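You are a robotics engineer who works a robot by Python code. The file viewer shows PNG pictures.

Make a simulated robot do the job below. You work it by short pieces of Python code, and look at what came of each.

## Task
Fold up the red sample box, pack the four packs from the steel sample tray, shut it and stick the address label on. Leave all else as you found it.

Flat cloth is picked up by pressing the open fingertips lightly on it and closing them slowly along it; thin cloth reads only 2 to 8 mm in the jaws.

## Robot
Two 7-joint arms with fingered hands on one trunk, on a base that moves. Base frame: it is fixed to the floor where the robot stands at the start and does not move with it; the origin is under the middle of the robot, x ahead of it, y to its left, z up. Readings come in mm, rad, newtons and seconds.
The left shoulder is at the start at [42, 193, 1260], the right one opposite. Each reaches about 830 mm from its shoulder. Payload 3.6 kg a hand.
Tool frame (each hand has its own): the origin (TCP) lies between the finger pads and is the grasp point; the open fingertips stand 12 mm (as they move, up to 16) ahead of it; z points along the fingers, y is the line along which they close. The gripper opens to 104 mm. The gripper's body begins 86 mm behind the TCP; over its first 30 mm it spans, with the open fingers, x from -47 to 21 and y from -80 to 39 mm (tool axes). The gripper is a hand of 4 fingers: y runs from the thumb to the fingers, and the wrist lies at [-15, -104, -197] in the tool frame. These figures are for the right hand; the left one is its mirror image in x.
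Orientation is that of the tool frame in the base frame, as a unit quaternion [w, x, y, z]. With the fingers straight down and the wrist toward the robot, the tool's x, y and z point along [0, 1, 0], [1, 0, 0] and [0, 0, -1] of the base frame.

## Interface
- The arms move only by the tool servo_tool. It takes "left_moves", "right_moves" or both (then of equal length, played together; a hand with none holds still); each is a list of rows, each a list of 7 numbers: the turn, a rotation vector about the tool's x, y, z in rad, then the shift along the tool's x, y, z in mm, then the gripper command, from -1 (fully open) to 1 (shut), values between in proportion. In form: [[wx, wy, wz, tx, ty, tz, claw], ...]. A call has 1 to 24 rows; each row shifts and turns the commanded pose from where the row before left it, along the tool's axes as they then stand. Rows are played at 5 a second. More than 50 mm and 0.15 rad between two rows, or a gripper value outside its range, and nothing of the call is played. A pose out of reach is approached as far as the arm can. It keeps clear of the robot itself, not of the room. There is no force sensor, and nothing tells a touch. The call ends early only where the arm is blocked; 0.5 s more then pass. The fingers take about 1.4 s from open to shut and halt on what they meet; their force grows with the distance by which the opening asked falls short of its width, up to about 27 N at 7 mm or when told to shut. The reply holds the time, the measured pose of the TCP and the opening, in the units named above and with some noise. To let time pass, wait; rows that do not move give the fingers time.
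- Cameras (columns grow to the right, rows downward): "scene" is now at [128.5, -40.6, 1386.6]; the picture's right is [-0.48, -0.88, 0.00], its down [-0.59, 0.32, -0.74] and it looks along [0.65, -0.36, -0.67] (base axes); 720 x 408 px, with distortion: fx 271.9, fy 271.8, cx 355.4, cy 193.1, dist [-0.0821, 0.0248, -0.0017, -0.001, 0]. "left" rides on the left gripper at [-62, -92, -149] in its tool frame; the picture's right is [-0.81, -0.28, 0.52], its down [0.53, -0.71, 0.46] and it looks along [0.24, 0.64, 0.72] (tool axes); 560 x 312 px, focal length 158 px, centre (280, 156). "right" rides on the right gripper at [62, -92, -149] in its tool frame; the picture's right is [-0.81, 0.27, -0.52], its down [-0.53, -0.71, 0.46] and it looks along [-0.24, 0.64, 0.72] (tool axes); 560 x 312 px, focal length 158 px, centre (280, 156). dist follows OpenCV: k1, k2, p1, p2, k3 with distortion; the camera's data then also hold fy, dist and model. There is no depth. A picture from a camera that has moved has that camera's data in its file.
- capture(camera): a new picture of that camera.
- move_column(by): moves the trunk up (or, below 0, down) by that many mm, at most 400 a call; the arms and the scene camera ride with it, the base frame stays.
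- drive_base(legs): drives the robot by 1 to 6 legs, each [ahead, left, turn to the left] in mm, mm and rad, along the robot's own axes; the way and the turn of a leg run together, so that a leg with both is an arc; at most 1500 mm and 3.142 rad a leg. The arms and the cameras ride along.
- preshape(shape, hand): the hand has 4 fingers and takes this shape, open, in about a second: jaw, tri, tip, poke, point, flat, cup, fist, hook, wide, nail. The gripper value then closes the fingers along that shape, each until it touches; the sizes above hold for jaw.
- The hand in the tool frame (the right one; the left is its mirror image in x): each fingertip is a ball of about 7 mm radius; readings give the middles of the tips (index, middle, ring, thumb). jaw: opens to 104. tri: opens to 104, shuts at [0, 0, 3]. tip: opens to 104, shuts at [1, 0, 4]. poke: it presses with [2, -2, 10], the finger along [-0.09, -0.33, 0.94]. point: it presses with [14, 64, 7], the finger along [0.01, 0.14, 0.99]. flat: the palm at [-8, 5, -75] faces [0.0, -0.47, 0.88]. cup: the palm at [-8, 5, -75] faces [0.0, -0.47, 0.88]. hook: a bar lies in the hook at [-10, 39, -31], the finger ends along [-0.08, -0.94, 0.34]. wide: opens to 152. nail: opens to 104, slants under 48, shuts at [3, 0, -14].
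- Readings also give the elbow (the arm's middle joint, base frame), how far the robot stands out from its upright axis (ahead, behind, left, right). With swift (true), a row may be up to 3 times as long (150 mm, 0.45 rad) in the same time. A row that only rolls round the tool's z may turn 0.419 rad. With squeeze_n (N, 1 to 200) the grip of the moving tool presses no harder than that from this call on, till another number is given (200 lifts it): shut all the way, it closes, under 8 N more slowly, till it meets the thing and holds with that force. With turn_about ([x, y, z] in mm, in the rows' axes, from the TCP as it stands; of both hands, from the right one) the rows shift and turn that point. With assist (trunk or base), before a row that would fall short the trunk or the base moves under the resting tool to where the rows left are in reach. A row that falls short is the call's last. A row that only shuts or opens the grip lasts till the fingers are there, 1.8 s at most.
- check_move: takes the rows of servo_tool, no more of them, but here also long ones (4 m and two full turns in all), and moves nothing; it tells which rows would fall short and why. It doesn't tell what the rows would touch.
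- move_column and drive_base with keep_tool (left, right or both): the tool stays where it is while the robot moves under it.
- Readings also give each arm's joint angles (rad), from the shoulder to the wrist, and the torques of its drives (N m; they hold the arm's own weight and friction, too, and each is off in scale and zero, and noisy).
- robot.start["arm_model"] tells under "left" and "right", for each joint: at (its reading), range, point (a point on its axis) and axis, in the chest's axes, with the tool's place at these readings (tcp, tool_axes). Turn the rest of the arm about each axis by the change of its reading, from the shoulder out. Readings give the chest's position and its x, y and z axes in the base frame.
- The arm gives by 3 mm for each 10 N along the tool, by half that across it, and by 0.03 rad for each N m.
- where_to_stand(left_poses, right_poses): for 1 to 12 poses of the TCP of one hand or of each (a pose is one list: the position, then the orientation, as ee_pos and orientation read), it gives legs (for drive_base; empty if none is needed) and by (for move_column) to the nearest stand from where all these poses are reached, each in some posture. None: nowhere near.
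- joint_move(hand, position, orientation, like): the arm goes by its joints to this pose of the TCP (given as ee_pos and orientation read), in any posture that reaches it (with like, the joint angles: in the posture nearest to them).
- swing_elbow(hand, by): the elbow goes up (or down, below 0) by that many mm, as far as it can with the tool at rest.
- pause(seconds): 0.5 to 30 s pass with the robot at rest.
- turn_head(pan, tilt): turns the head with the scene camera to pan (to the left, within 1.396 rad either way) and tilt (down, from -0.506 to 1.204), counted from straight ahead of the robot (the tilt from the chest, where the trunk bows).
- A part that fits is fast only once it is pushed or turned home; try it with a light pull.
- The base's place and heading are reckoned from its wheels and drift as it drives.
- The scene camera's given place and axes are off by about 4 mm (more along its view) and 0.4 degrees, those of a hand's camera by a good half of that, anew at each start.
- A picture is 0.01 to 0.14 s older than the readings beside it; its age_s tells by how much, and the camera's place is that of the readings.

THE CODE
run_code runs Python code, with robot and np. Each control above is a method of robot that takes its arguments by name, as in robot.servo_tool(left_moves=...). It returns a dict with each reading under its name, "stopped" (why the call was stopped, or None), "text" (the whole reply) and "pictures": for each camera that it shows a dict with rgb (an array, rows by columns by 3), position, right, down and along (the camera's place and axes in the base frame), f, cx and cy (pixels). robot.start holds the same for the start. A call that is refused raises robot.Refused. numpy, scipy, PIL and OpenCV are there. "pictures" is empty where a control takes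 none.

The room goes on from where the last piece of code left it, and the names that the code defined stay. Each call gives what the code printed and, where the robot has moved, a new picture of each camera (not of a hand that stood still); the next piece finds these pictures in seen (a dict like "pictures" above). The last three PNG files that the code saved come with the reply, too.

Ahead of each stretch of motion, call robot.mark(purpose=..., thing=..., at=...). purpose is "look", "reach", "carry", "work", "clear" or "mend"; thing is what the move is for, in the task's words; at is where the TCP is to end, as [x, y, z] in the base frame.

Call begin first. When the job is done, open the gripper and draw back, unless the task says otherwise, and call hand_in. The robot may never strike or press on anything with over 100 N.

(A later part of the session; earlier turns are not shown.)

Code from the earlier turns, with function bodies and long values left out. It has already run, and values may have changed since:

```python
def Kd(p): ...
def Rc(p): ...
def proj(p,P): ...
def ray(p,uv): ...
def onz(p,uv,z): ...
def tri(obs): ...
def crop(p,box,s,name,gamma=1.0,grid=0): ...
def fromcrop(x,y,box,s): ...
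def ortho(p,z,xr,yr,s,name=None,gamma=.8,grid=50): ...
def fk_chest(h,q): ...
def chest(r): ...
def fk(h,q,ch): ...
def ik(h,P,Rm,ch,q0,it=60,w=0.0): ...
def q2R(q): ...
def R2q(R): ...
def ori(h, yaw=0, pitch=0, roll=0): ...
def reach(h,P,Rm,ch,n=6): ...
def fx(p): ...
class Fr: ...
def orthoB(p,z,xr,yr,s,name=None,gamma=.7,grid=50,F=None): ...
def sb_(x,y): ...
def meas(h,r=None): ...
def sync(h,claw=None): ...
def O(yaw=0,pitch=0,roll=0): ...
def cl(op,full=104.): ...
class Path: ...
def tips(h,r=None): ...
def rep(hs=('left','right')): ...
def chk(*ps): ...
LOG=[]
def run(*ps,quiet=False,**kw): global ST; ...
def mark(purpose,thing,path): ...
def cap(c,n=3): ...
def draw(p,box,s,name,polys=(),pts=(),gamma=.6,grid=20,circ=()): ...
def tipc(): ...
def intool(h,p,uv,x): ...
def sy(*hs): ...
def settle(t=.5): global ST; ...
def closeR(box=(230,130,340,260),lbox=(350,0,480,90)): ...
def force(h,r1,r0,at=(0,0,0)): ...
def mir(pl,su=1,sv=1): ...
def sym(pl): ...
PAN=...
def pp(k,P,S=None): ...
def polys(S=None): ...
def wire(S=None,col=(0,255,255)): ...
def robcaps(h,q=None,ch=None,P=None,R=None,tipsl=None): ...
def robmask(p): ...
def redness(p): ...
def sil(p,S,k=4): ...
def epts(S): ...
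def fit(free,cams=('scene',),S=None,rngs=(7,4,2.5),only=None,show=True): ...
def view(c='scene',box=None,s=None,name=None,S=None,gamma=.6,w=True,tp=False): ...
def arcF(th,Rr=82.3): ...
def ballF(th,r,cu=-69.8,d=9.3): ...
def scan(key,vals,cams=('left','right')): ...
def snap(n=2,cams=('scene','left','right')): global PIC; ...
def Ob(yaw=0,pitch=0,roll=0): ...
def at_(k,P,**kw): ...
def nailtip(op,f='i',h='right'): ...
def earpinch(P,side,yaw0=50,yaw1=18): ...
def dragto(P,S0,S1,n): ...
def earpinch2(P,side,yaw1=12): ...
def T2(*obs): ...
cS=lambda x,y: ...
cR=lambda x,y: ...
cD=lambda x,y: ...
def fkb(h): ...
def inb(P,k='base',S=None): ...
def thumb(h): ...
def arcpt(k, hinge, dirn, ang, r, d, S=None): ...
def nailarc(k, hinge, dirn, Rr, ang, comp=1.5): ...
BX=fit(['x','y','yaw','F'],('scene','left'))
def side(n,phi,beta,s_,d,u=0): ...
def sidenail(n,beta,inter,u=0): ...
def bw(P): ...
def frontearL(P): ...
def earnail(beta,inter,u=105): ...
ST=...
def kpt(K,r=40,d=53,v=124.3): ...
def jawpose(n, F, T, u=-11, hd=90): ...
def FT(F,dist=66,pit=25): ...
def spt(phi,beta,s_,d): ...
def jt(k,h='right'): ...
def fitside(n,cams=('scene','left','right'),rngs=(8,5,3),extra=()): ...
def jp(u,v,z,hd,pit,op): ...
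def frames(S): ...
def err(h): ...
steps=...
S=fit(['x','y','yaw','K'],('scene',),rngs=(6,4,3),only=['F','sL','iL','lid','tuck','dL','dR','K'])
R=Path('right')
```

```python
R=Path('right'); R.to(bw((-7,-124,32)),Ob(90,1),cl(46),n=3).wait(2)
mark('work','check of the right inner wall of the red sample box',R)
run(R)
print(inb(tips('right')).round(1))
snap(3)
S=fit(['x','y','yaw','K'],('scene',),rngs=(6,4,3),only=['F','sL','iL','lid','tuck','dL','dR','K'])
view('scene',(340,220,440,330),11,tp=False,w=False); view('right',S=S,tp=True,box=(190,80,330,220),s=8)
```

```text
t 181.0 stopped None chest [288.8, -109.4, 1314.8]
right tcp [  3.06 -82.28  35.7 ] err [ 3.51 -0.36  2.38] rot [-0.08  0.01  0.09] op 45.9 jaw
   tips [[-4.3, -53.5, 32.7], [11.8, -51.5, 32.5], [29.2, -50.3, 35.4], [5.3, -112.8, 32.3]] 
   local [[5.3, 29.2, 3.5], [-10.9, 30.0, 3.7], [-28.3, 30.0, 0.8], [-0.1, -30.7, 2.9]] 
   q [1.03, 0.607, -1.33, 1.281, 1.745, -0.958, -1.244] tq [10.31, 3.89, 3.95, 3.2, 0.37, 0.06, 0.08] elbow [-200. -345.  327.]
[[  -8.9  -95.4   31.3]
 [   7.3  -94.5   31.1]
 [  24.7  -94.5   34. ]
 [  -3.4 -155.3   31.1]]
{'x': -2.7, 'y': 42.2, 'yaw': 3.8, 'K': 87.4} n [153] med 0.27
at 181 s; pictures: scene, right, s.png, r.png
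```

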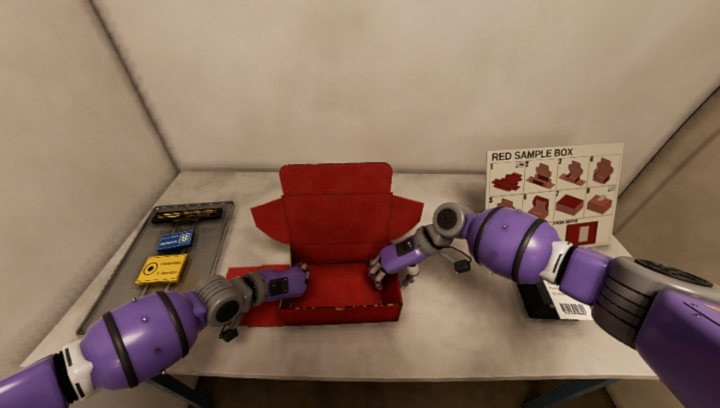

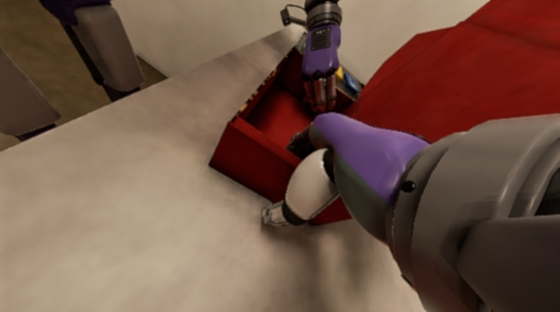

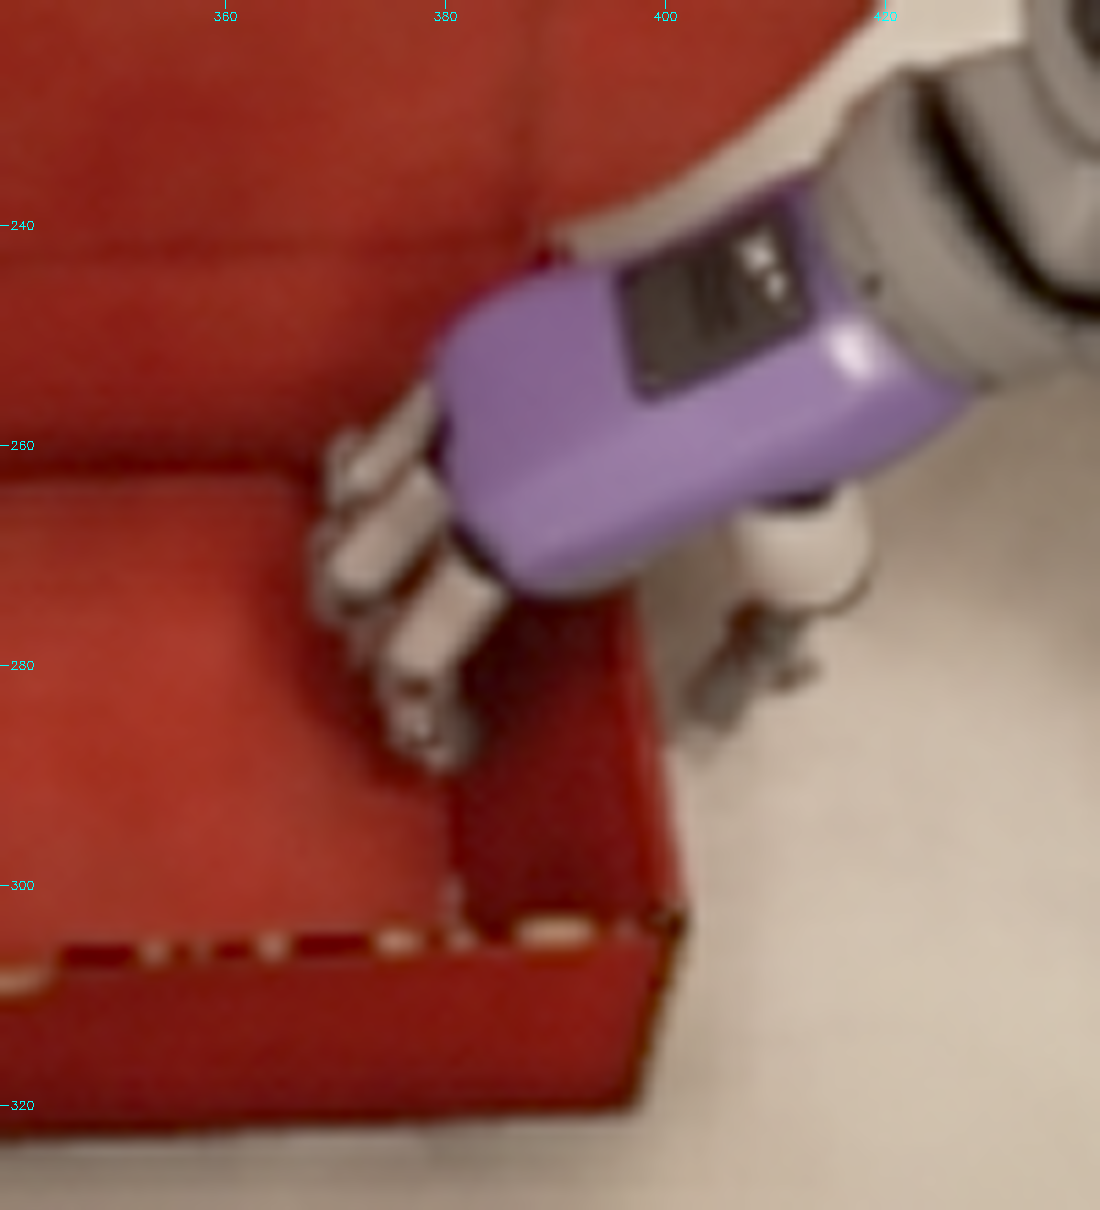

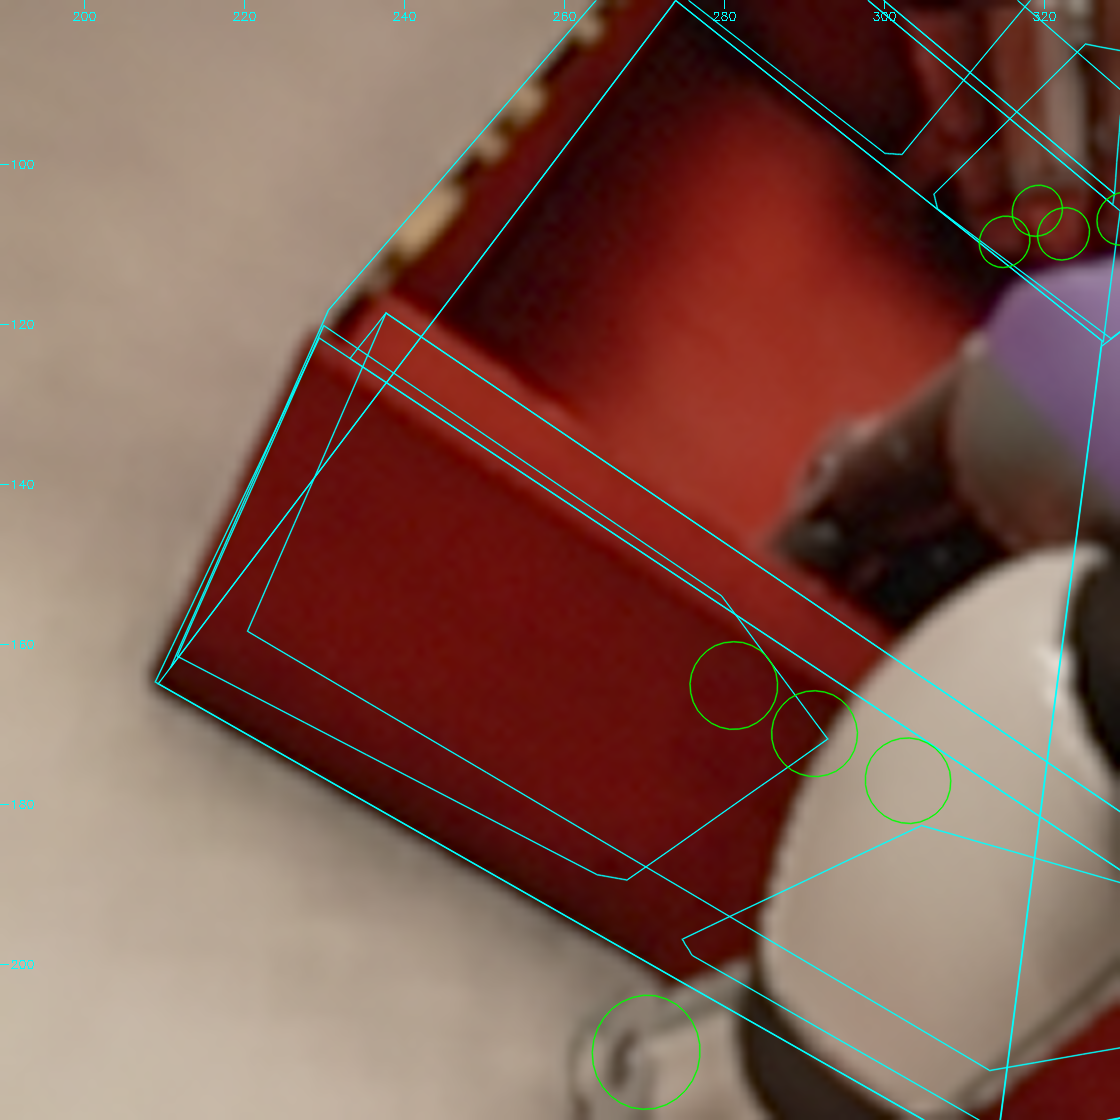

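```python
BX.update(S)
R=Path('right'); R.to(bw((-12,-124.6,22)),Ob(90,0),cl(42),n=1).to(bw((-12,-124.6,14.5)),c=cl(34),n=1).wait(1).to(c=1,n=1).wait(2)
mark('work','tabs of the right inner wall of the red sample box',R)
run(R)
print(set(ST.keys())-set(LOG[0].keys()), ST['text'][-100:])
print(inb(tips('right')).round(1))
snap(4)
S=fit(['x','y','yaw','K'],('scene',),rngs=(6,4,3),only=['F','sL','iL','lid','tuck','dL','dR','K'])
draw(PIC['scene'],(360,250,420,320),16,'s.png',[(pp('base',[(-60,-119.3,1.3),(-26,-119.3,1.3),(-26,-123.3,1.3),(-60,-123.3,1.3),(-60,-119.3,1.3)],S),(0,255,255))],gamma=.5); view('right',S=S,tp=True,box=(190,60,330,200),s=8)
```

```text
t 183.0 stopped None chest [287.4, -110.7, 1313.2]
right tcp [ -4.71 -87.38  14.7 ] err [ 1.74 -4.43 -1.11] rot [-0.12  0.1   0.47] op 14.0 jaw
   tips [[-10.8, -75.2, 11.3], [4.8, -73.7, 11.3], [22.0, -71.6, 15.4], [-5.5, -92.3, 15.0]] 
   local [[5.2, 12.6, 3.4], [-10.5, 12.9, 3.4], [-27.8, 13.7, -0.8], [1.1, -4.8, -0.3]] 
   q [1.002, 0.6, -1.34, 1.264, 1.721, -0.937, -1.255] tq [10.35, 0.24, 4.41, 5.67, 1.01, 0.6, 0.17] elbow [-205. -341.  320.]
{'pictures', "right joints allow a turn about the tool's z of"} 0938, -0.1235], [0.0946, 0.9955, 0.0005], [0.1229, -0.0122, 0.9923]]
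head pan, tilt: [-0.002, 0.719]
[[ -15.9 -116.6    9.9]
 [  -0.2 -116.2    9.9]
 [  17.1 -115.2   14.1]
 [ -11.6 -133.9   13.7]]
{'x': -2.8, 'y': 42.6, 'yaw': 3.7, 'K': 87.4} n [169] med 0.26
at 183 s; pictures: scene, right, s.png, r.png
```

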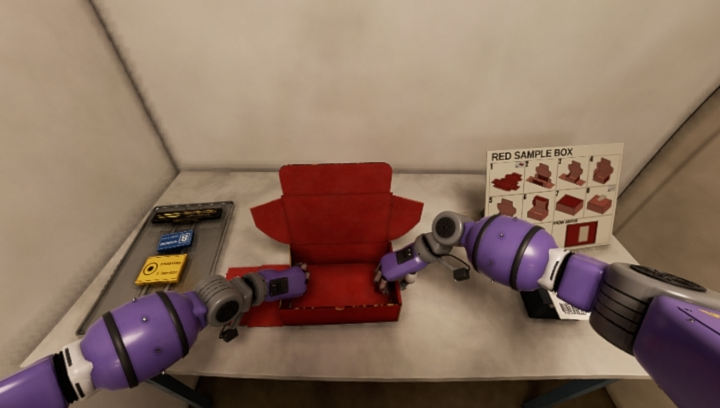

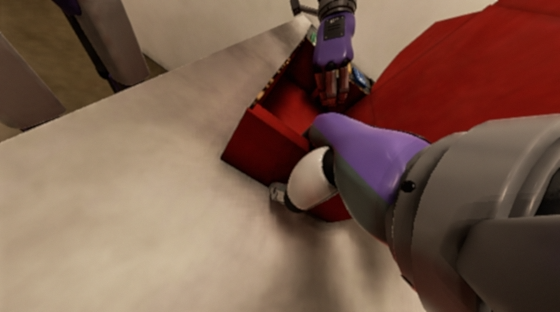

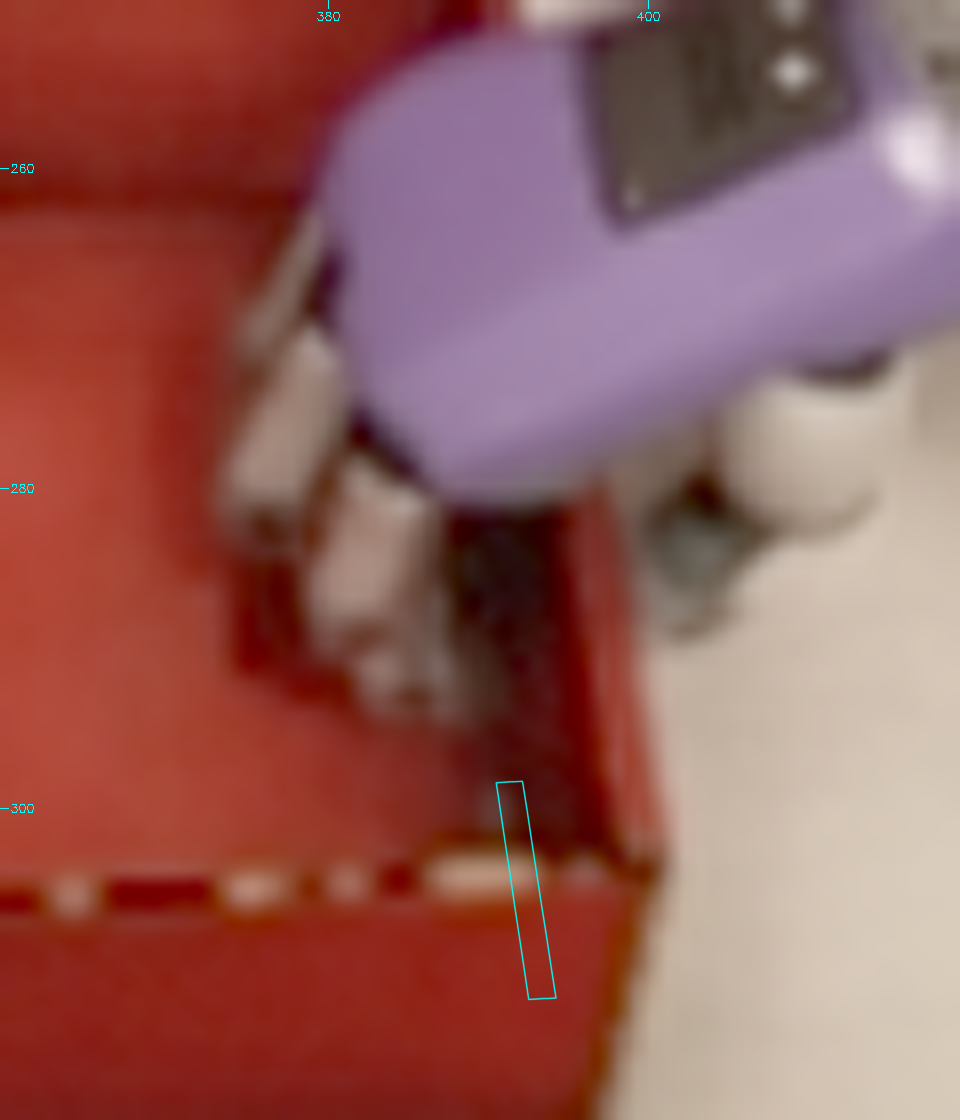

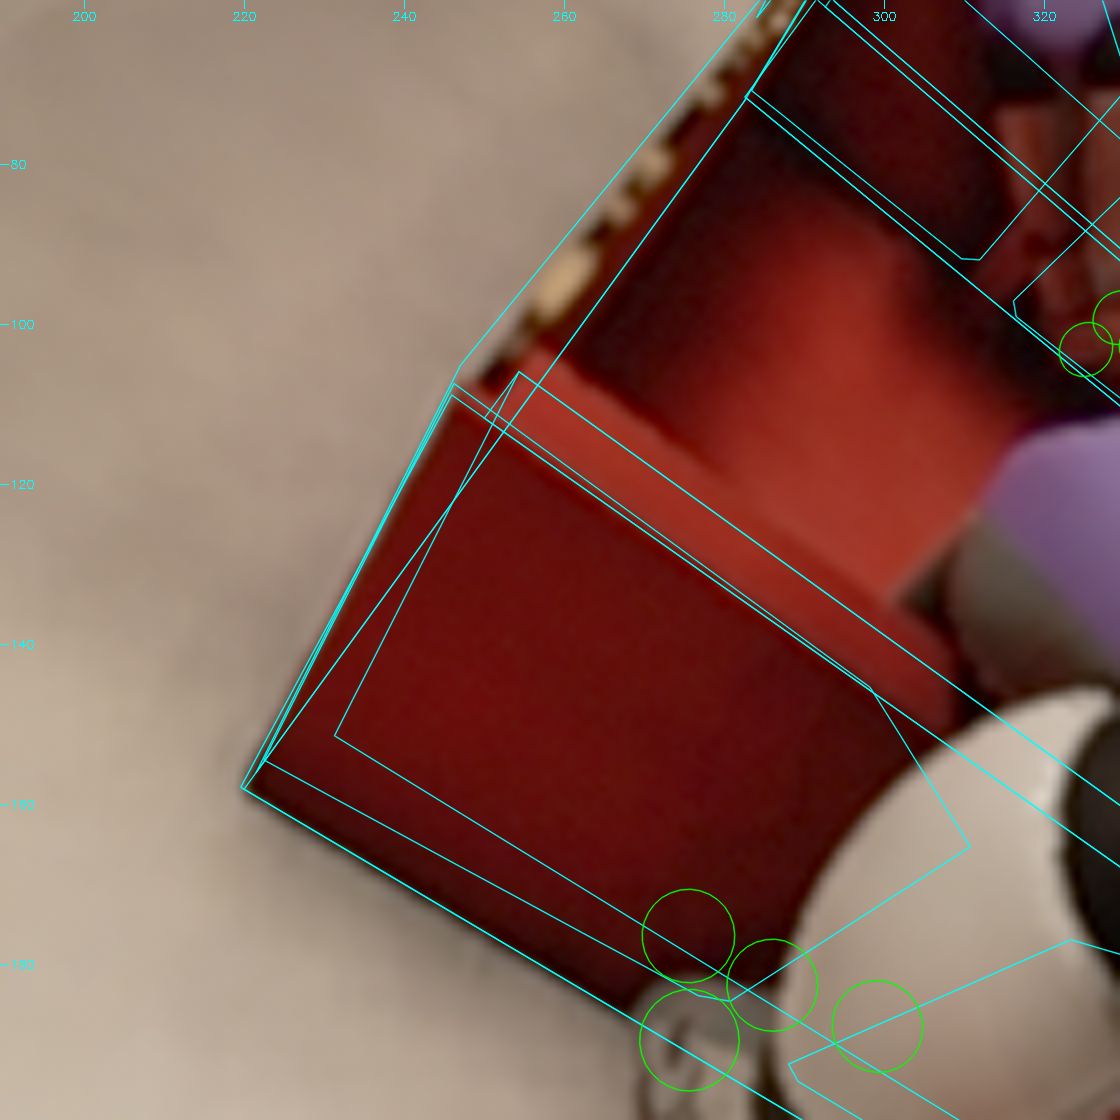

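```python
R=Path('right'); R.to(bw((-12,-126,20)),Ob(90,6),cl(24),n=1).to(bw((-12,-127,27)),Ob(90,14),cl(24),n=2).to(c=1,n=1).wait(1)
mark('work','top of the right inner wall of the red sample box',R)
run(R,squeeze_n=11); print(inb(tips('right')).round(1))
for dz in (-7,-6,-5,-4):
    R=Path('right'); R.by((0,0,dz),n=1)
    ok=run(R,quiet=True); e=err('right'); print(e.round(1),ST['right_opening'],inb(tips('right')).round(1).tolist(),set(ST.keys())-set(LOG[0].keys()))
    if not ok or e[2]>13: break
snap(4)
draw(PIC['scene'],(360,250,420,320),16,'s.png',[(pp('base',[(-60,-119.3,1.3),(-26,-119.3,1.3),(-26,-123.3,1.3),(-60,-123.3,1.3),(-60,-119.3,1.3)],S),(0,255,255))],gamma=.5); view('right',S=S,tp=True,box=(190,60,330,200),s=8)
```

```text
t 185.7 stopped None chest [287.4, -110.7, 1313.3]
right tcp [ -3.17 -88.62  27.7 ] err [ 3.12 -3.23 -0.6 ] rot [0.01 0.19 0.13] op 16.3 jaw
   tips [[-10.2, -71.1, 29.1], [6.8, -69.8, 29.1], [23.3, -66.7, 33.2], [-2.9, -92.4, 25.1]] 
   local [[5.8, 17.8, 3.0], [-11.2, 17.9, 3.0], [-27.9, 20.8, -0.6], [0.0, -4.3, 1.6]] 
   q [0.908, 0.618, -1.187, 1.154, 2.007, -1.009, -1.574] tq [9.95, 2.46, 3.82, 5.83, 1.2, -0.07, 0.25] elbow [-219. -349.  308.]
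[[ -14.9 -112.4   27.8]
 [   2.1 -112.3   27.7]
 [  18.8 -110.3   31.9]
 [  -9.1 -134.2   23.8]]
[ 3.1 -5.2  3.9] 16.2 [[-14.3, -114.5, 24.9], [2.9, -113.8, 24.6], [19.0, -114.4, 28.5], [-8.3, -136.1, 21.6]] {'pictures', "right joints allow a turn about the tool's z of"}
[ 2.9 -4.8  7. ] 16.3 [[-14.8, -113.7, 22.5], [2.4, -112.9, 22.2], [18.5, -113.6, 26.1], [-9.3, -134.9, 19.5]] {'pictures', "right joints allow a turn about the tool's z of"}
[ 2.6 -4.4  9.2] 16.7 [[-16.4, -114.0, 20.7], [1.8, -112.6, 19.3], [17.9, -113.3, 23.2], [-10.6, -133.9, 15.6]] {'pictures', "right joints allow a turn about the tool's z of"}
[ 3.8 -2.8 10.4] 17.1 [[-14.8, -112.9, 17.6], [3.3, -113.5, 16.4], [19.5, -112.1, 20.2], [-7.7, -134.3, 13.9]] {'pictures', "right joints allow a turn about the tool's z of"}
at 188 s; pictures: scene, right, s.png, r.png
```

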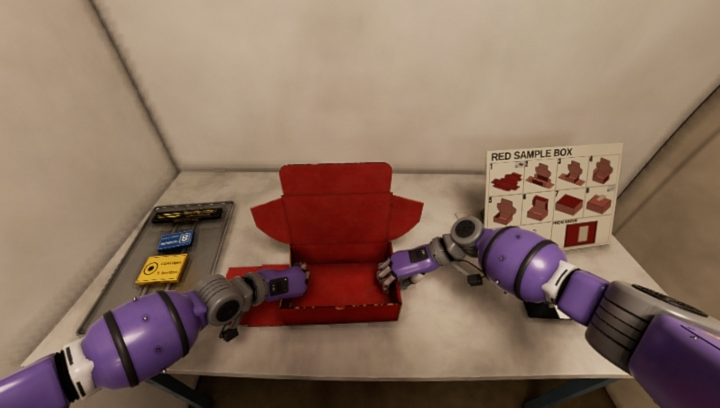

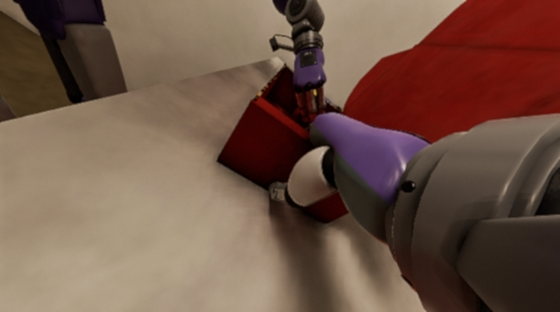

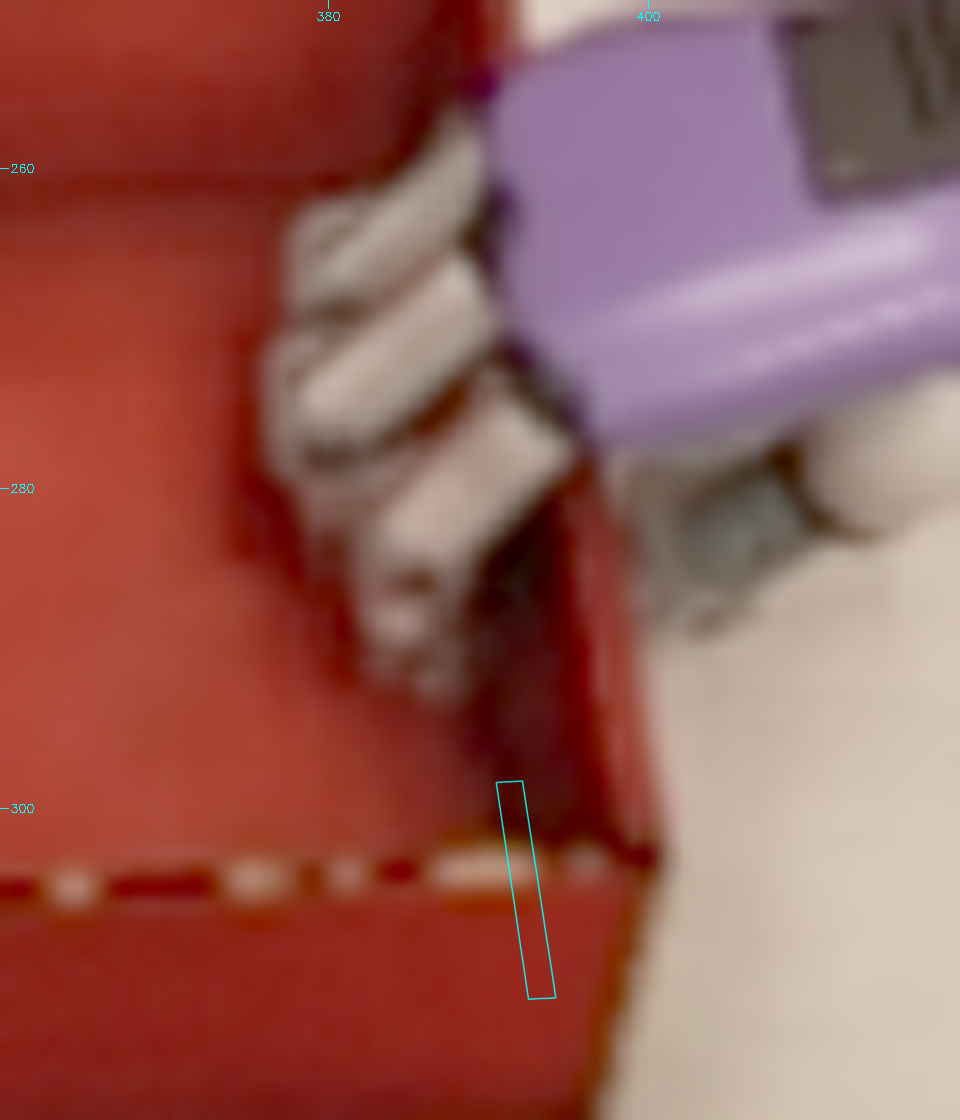

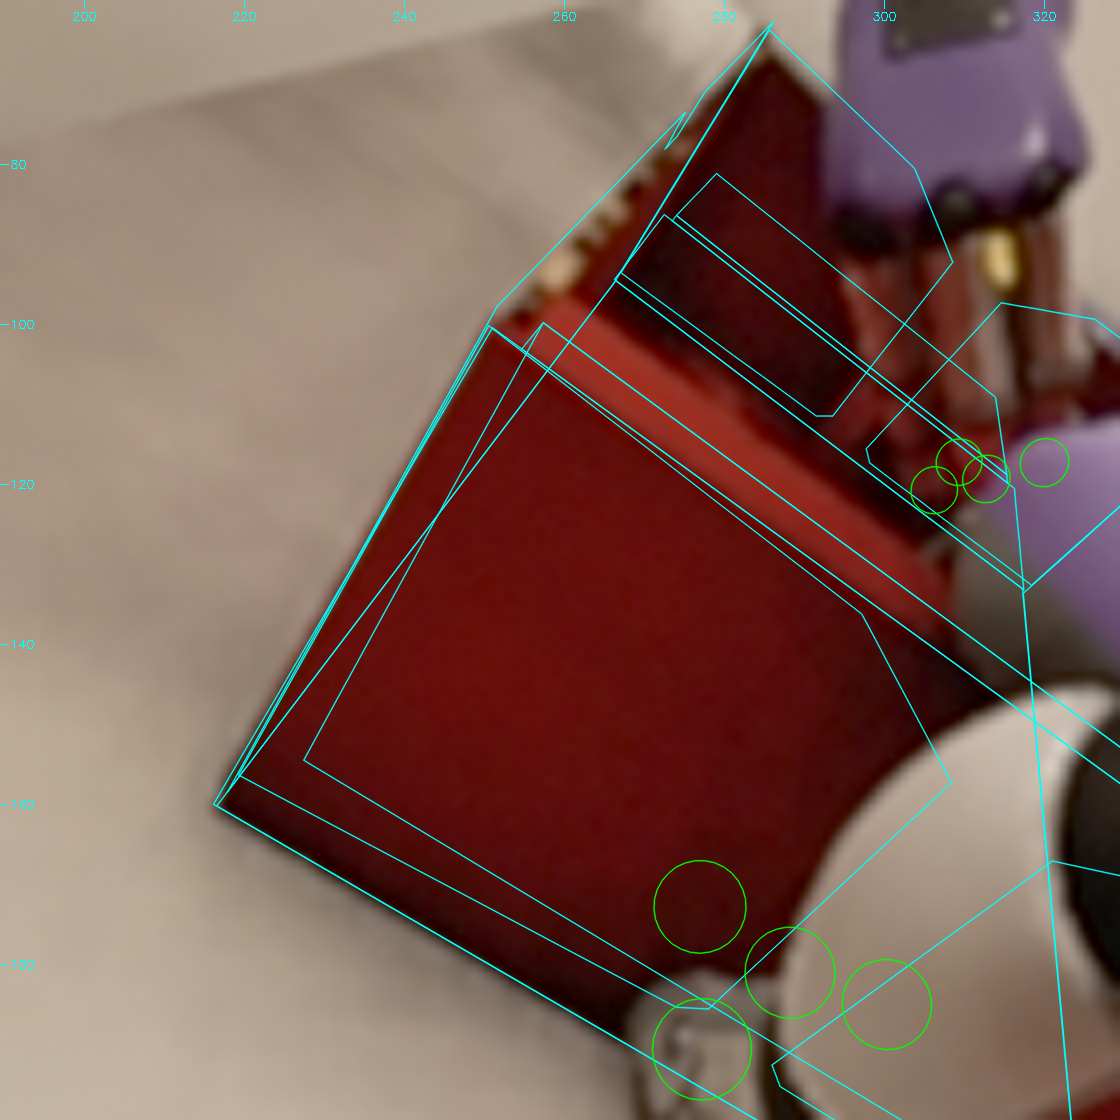

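```python
import inspect
snap(2)
rep()
from PIL import Image
Image.fromarray(np.uint8(np.clip(PIC['scene']['rgb'],0,255))).resize((1440,816),Image.LANCZOS).save('a.png')
view('scene',(240,130,480,340),5,'b.png',w=False)
Image.fromarray(np.uint8(np.clip(PIC['right']['rgb'],0,255))).resize((1120,624),Image.LANCZOS).save('c.png')
```

```text
t 188.0 stopped None chest [286.0, -111.0, 1314.6]
left tcp [ 22.04 156.67  21.8 ] err [0.58 0.78 8.04] rot [-0.05  0.57  0.36] op 0.6 jaw
   tips [[21.2, 156.9, 15.8], [31.0, 157.8, 28.2], [40.9, 159.3, 42.3], [23.7, 169.3, 23.4]] 
   local [[-4.9, -0.3, 3.5], [10.8, -0.4, 2.2], [28.0, -1.2, -0.1], [3.0, -12.5, 0.8]] 
   q [0.48, 0.817, -0.979, 1.648, 0.874, -0.253, -1.154] tq [3.05, 8.83, 1.0, 1.71, -0.02, -1.06, 0.16] elbow [-336.  403.  278.]
right tcp [ -2.11 -88.19  16.6 ] err [ 4.18 -2.8  10.3 ] rot [-0.22 -0.04 -0.01] op 17.1 jaw
   tips [[-10.0, -71.5, 19.0], [8.1, -70.9, 17.8], [24.1, -68.4, 21.6], [-1.5, -92.3, 15.2]] 
   local [[6.8, 17.3, 1.8], [-11.3, 16.4, 2.8], [-27.5, 18.7, -0.5], [-0.3, -4.4, 0.4]] 
   q [0.895, 0.59, -1.18, 1.105, 2.0, -1.007, -1.6] tq [1.97, 1.42, -1.27, 0.89, -1.35, 0.74, -0.25] elbow [-219. -338.  301.]
at 188 s; pictures: a.png, b.png, c.png
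```

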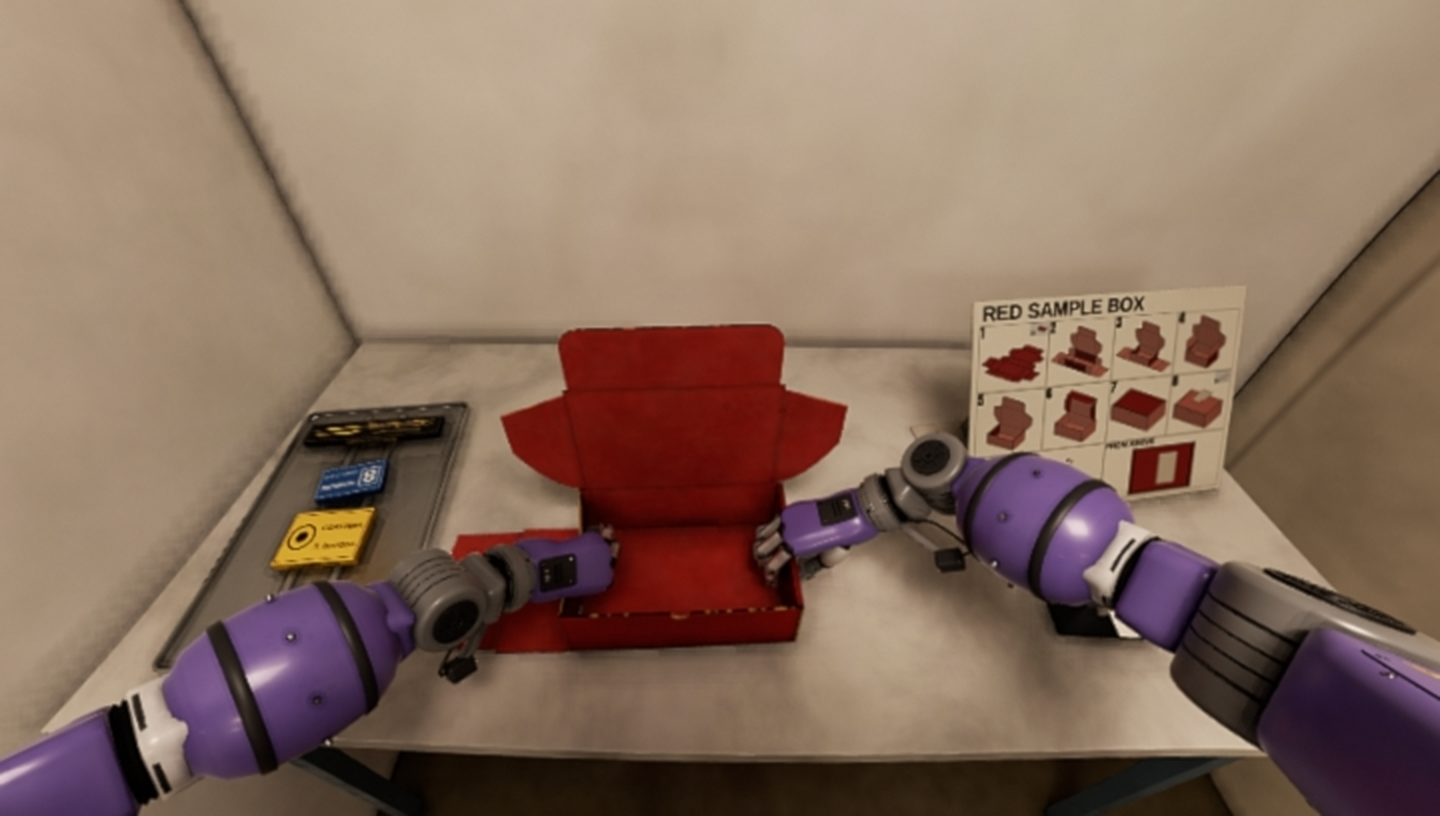

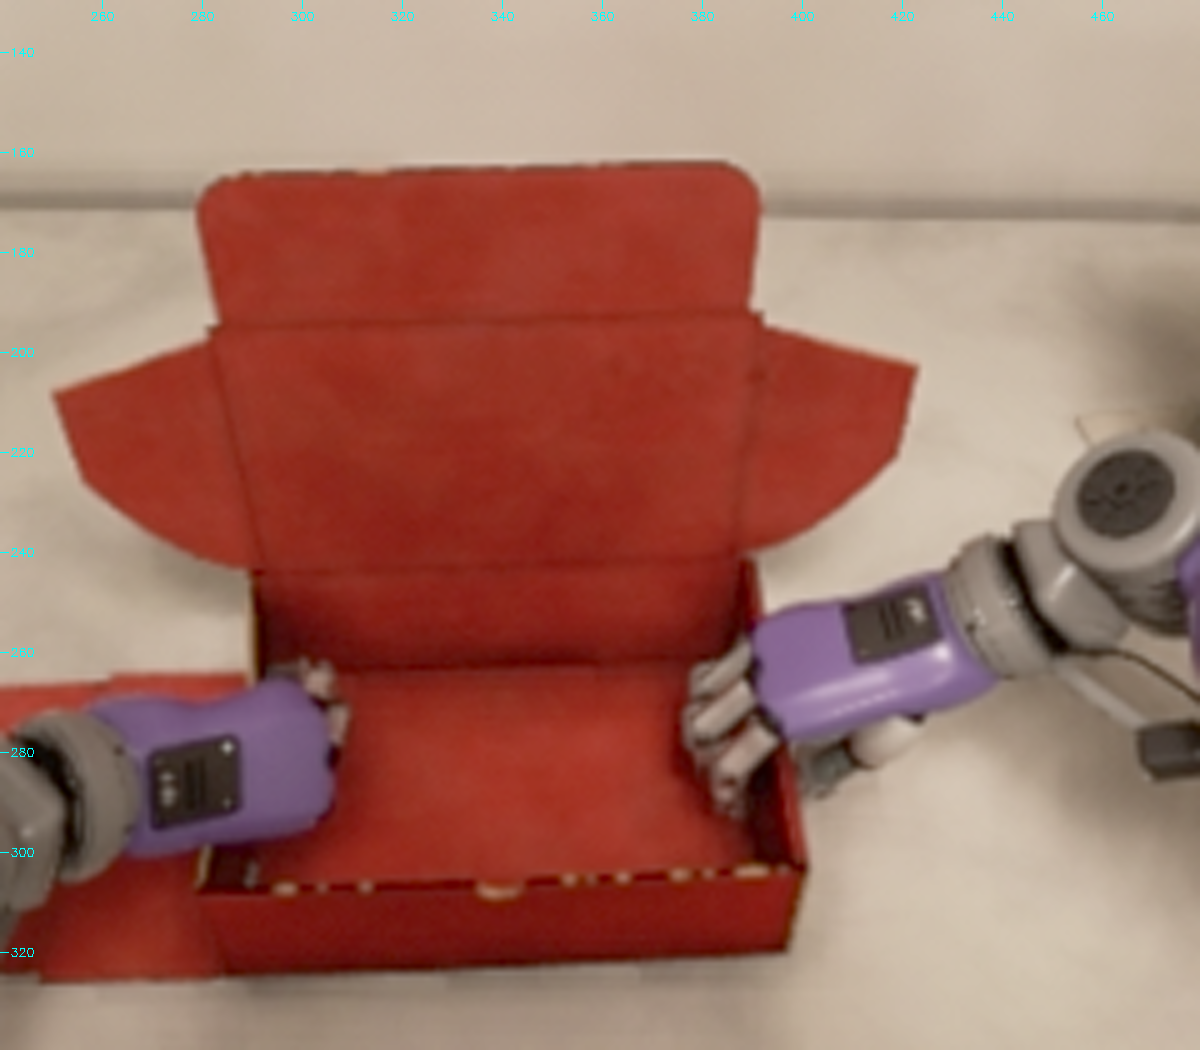

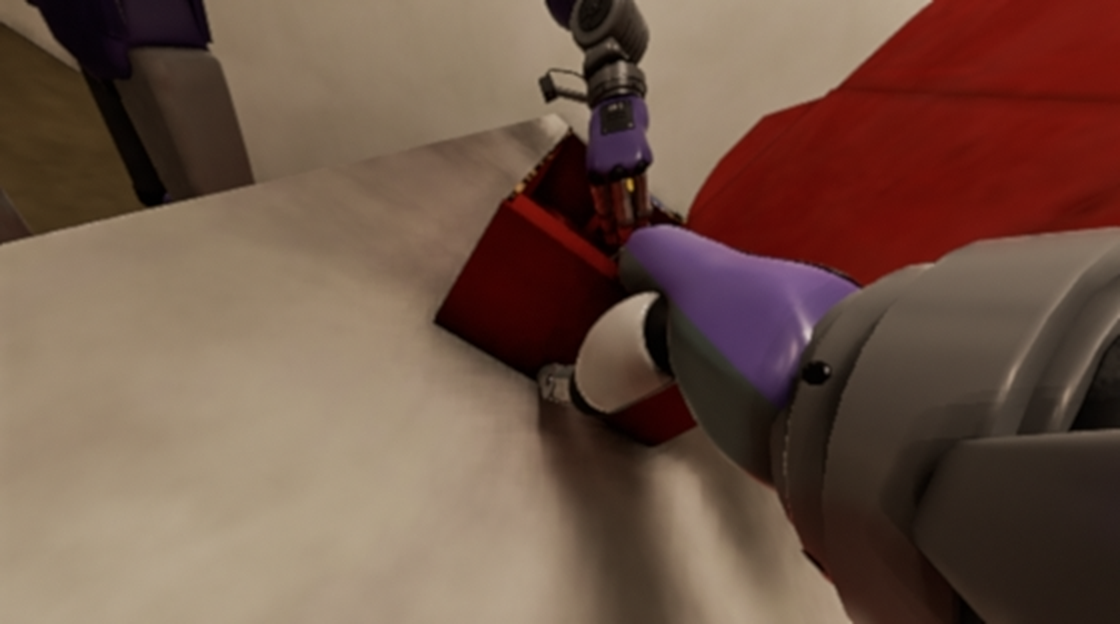

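```python
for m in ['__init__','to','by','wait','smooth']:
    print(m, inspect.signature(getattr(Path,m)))
print([m for m in dir(Path) if not m.startswith('__')])
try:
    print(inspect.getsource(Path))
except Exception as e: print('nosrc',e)
import dis
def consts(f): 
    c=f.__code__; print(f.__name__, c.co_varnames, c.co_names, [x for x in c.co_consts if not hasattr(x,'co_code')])
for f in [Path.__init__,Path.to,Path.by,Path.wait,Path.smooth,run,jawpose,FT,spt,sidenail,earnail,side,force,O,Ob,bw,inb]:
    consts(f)
p=Path('right'); print(vars(p))
print(LOG[-3:] if isinstance(LOG,list) and len(str(LOG[-3:]))<3000 else type(LOG))
```

```text
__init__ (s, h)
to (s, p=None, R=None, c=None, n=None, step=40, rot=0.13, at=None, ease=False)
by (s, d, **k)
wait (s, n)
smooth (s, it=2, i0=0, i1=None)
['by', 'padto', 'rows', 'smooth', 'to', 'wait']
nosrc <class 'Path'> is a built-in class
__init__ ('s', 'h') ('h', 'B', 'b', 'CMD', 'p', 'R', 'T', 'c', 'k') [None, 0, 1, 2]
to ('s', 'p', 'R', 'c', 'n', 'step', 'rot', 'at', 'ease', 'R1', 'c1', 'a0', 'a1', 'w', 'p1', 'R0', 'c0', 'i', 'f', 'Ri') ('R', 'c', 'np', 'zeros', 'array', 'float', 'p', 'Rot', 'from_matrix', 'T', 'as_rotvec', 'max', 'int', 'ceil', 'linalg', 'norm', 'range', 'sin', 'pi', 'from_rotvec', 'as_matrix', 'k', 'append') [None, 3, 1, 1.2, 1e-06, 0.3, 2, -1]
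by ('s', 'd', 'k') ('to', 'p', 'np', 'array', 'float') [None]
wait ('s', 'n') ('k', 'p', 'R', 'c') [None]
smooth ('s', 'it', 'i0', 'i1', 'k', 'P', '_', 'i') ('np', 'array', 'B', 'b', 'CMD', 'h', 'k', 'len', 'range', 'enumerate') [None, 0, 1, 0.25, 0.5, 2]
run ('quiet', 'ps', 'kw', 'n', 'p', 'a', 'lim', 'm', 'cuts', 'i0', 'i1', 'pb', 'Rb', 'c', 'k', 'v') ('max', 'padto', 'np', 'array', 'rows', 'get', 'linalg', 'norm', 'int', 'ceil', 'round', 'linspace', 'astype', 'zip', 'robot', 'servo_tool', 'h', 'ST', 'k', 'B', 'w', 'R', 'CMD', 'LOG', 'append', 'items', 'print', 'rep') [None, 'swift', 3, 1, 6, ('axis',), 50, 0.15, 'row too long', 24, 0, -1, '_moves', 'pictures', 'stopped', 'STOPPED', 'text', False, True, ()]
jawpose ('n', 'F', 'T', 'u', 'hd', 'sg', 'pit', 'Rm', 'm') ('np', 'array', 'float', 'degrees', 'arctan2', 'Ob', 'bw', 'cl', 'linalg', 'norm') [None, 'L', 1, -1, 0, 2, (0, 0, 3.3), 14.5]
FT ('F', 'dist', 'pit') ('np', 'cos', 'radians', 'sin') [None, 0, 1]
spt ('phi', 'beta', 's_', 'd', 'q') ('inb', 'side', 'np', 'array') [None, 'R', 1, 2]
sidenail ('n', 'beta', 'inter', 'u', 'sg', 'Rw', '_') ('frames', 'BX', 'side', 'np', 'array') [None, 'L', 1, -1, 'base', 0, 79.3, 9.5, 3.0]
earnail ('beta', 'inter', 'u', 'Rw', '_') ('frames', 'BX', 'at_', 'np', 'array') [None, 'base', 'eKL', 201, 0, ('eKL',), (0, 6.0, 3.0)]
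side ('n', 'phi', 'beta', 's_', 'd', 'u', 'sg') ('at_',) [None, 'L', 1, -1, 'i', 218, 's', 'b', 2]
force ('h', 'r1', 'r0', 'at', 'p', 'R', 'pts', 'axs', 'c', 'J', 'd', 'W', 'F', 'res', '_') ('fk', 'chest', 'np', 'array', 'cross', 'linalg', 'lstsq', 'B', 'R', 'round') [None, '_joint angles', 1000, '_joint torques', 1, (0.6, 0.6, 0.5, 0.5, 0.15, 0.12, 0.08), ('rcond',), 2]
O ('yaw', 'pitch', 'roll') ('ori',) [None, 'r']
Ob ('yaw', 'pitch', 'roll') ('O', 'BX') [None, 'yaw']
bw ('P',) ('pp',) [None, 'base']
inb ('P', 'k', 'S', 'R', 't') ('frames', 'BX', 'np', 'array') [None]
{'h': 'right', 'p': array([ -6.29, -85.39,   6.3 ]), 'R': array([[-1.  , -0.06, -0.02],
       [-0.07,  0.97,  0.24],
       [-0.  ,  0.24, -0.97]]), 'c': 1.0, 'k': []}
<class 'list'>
at 188 s; pictures: none, as the robot has not moved
```

```python
R=Path('right')
R.by((0,0,11),c=cl(48),n=4).wait(1)
mark('work','check that the right inner wall of the red sample box has clicked in',R)
run(R,squeeze_n=200)
snap(2)
view('scene',(340,220,440,330),9,'a.png',w=False)
view('left',None,2,'b.png',w=False)
```

```text
t 189.6 stopped None chest [288.8, -110.9, 1314.9]
right tcp [ -4.51 -86.55  19.6 ] err [ 1.78 -1.16  2.3 ] rot [ 0.02 -0.02 -0.01] op 55.6 jaw
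   tips [[-13.5, -49.3, 25.3], [4.1, -48.5, 25.0], [21.3, -47.3, 28.6], [-1.8, -117.4, 9.6]] 
   local [[6.5, 38.0, 3.6], [-11.1, 37.6, 3.8], [-28.3, 38.5, 0.3], [-0.7, -32.5, 2.2]] 
   q [0.888, 0.6, -1.175, 1.129, 1.998, -1.005, -1.593] tq [9.1, 4.18, 3.61, 3.37, 0.52, -0.07, 0.12] elbow [-218. -343.  303.]
at 190 s; pictures: scene, right, a.png, b.png
```

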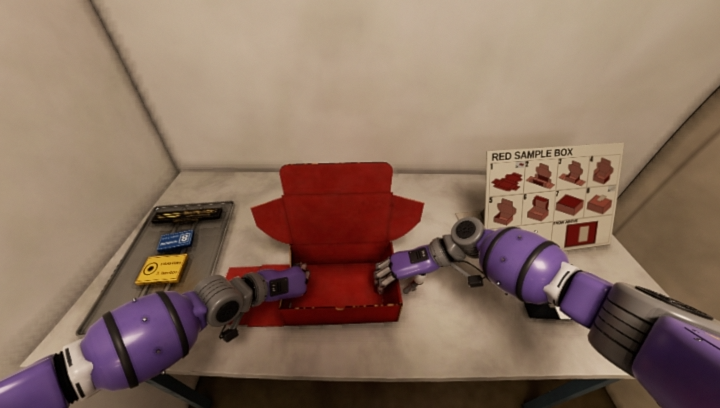

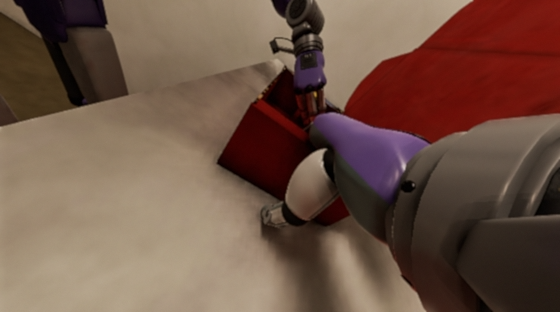

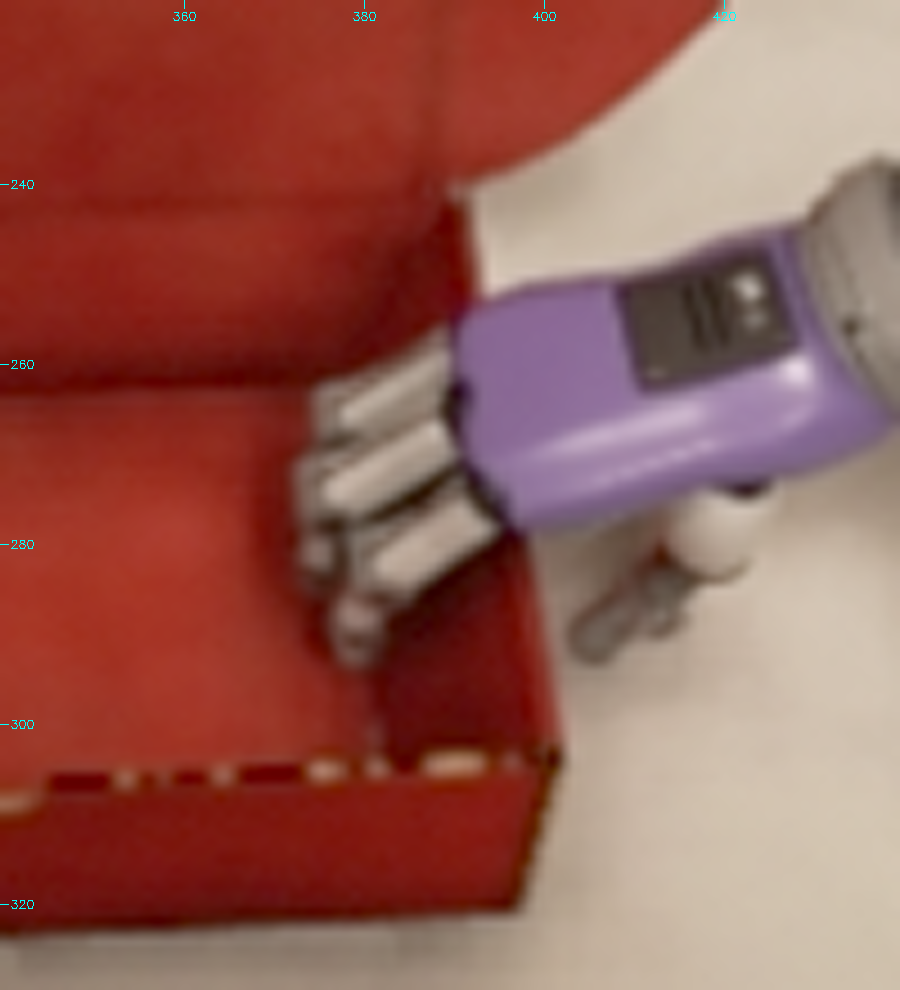

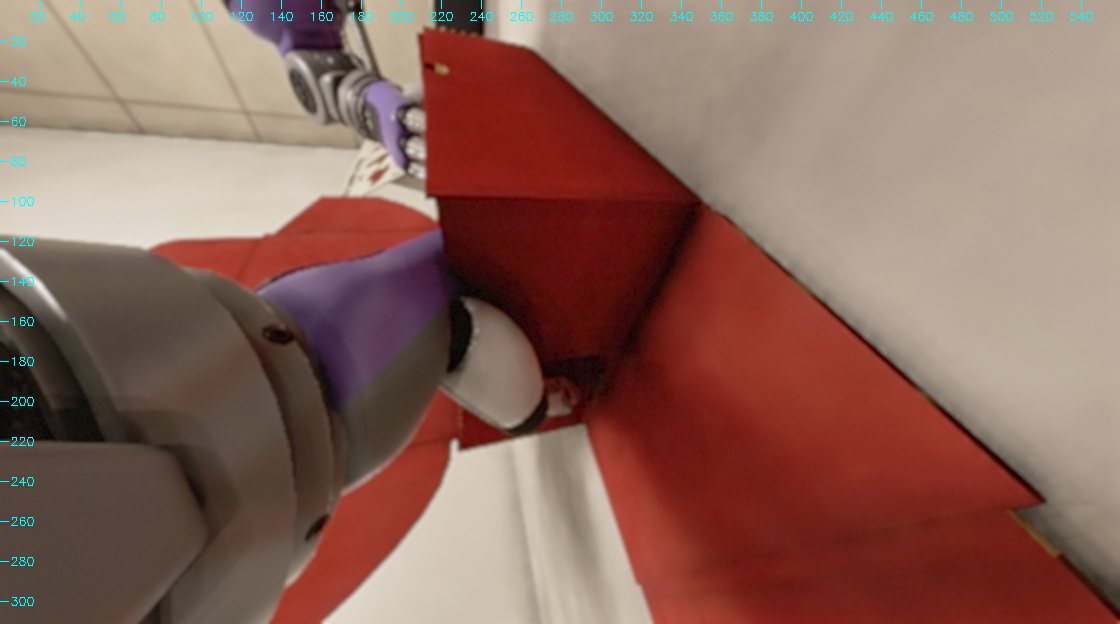

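```python
prev=np.array(Image.open('c.png').convert('RGB').resize((560,312),Image.LANCZOS))
snap(3)
import cv2
def zz(im,box,s,g=0.5):
    x0,y0,x1,y1=box
    a=np.clip(np.asarray(im,float)[y0:y1,x0:x1]/255,0,1)**g
    return np.uint8(cv2.resize(a,None,fx=s,fy=s,interpolation=cv2.INTER_CUBIC).clip(0,1)*255)
box=(225,55,345,175)
Image.fromarray(np.hstack([zz(prev,box,7),zz(PIC['right']['rgb'],box,7)])).save('a.png')
print(PAN['iR']); print(PAN['sR']); print(PAN['bR']); print(PAN['eFR']); print(PAN['eKR']); print(PAN['F'])
print([ (k,type(v)) for k,v in LOG[-1].items()] if isinstance(LOG[-1],dict) else LOG[-1])
print(ST['text'])
```

```text
('bR', (0, -218), (-1, 0), [(-78, -218), (-75, -297.3), (75, -297.3), (78, -218)])
('base', (0, -128.5), (-1, 0), [(-81.5, -128.5), (-81.5, -210), (81.5, -210), (81.5, -128.5)])
('sR', (0, -210), (-1, 0), [(-78, -210), (-78, -218), (78, -218), (78, -210)])
('F', (0, -125.3), (-1, 0), [(-85, -125.5), (-86, -197), (-89, -201), (-145, -201), (-157.5, -177), (-161, -125.5)])
('K', (0, -125.3), (-1, 0), [(85, -125.5), (86, -197), (89, -201), (145, -201), (157.5, -177), (161, -125.5)])
('base', (-81, 0), (0, 1), [(-81, 125.3), (-163.3, 125.3), (-163.3, 11), (-155, 6), (-155, -6), (-163.3, -11), (-163.3, -125.3), (-81, -125.3)])
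[('stopped', <class 'NoneType'>), ('text', <class 'str'>), ('time', <class 'float'>), ('left_ee_pos', <class 'list'>), ('left_orientation', <class 'list'>), ('left_opening', <class 'float'>), ('left_shape', <class 'str'>), ('left_fingertips', <class 'list'>), ('left_joint angles', <class 'list'>), ('left_joint torques', <class 'list'>), ('left_elbow', <class 'list'>), ('right_ee_pos', <class 'list'>), ('right_orientation', <class 'list'>), ('right_opening', <class 'float'>), ('right_shape', <class 'str'>), ('right_fingertips', <class 'list'>), ('right_joint angles', <class 'list'>), ('right_joint torques', <class 'list'>), ('right_elbow', <class 'list'>), ("right joints allow a turn about the tool's z of", <class 'list'>), ('trunk travel left (down, up)', <class 'list'>), ('robot x, y, heading', <class 'list'>), ('stands out', <class 'list'>), ('chest position', <class 'list'>), ('chest axes', <class 'list'>), ('head pan, tilt', <class 'list'>)]
time: 189.6
left_ee_pos: [769.4, -7.2, 844.5]
left_orientation: [0.007, 0.917, -0.016, 0.399]
left_opening: 1.1
left_shape: jaw
left_fingertips: [[-4.9, -0.3, 3.5], [10.8, -0.4, 2.2], [28.4, -1.0, 1.2], [2.5, -12.5, 0.3]]
left_joint angles: [0.475, 0.817, -0.972, 1.653, 0.867, -0.253, -1.152]
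left_joint torques: [5.68, 9.18, 1.81, 0.96, 0.0, -0.8, -0.04]
left_elbow: [442.4, 278.9, 1102.8]
right_ee_pos: [715.4, -245.7, 842.1]
right_orientation: [0.003, 0.023, 0.992, 0.122]
right_opening: 55.6
right_shape: jaw
right_fingertips: [[6.5, 38.0, 3.6], [-11.1, 37.6, 3.8], [-28.3, 38.5, 0.3], [-0.7, -32.5, 2.2]]
right_joint angles: [0.888, 0.6, -1.175, 1.129, 1.998, -1.005, -1.593]
right_joint torques: [9.1, 4.18, 3.61, 3.37, 0.52, -0.07, 0.12]
right_elbow: [474.2, -476.5, 1125.5]
right joints allow a turn about the tool's z of: [0.698, -1.745]
trunk travel left (down, up): [-535.0, 1.0]
robot x, y, heading: [306.6, -110.7, -0.089]
stands out: [484.0, 260.0, 481.0, 421.0]
chest position: [288.8, -110.9, 1314.9]
chest axes: [[0.9879, -0.0938, -0.1231], [0.0945, 0.9955, 0.0001], [0.1226, -0.0118, 0.9924]]
head pan, tilt: [-0.002, 0.719]
at 190 s; pictures: a.png
```

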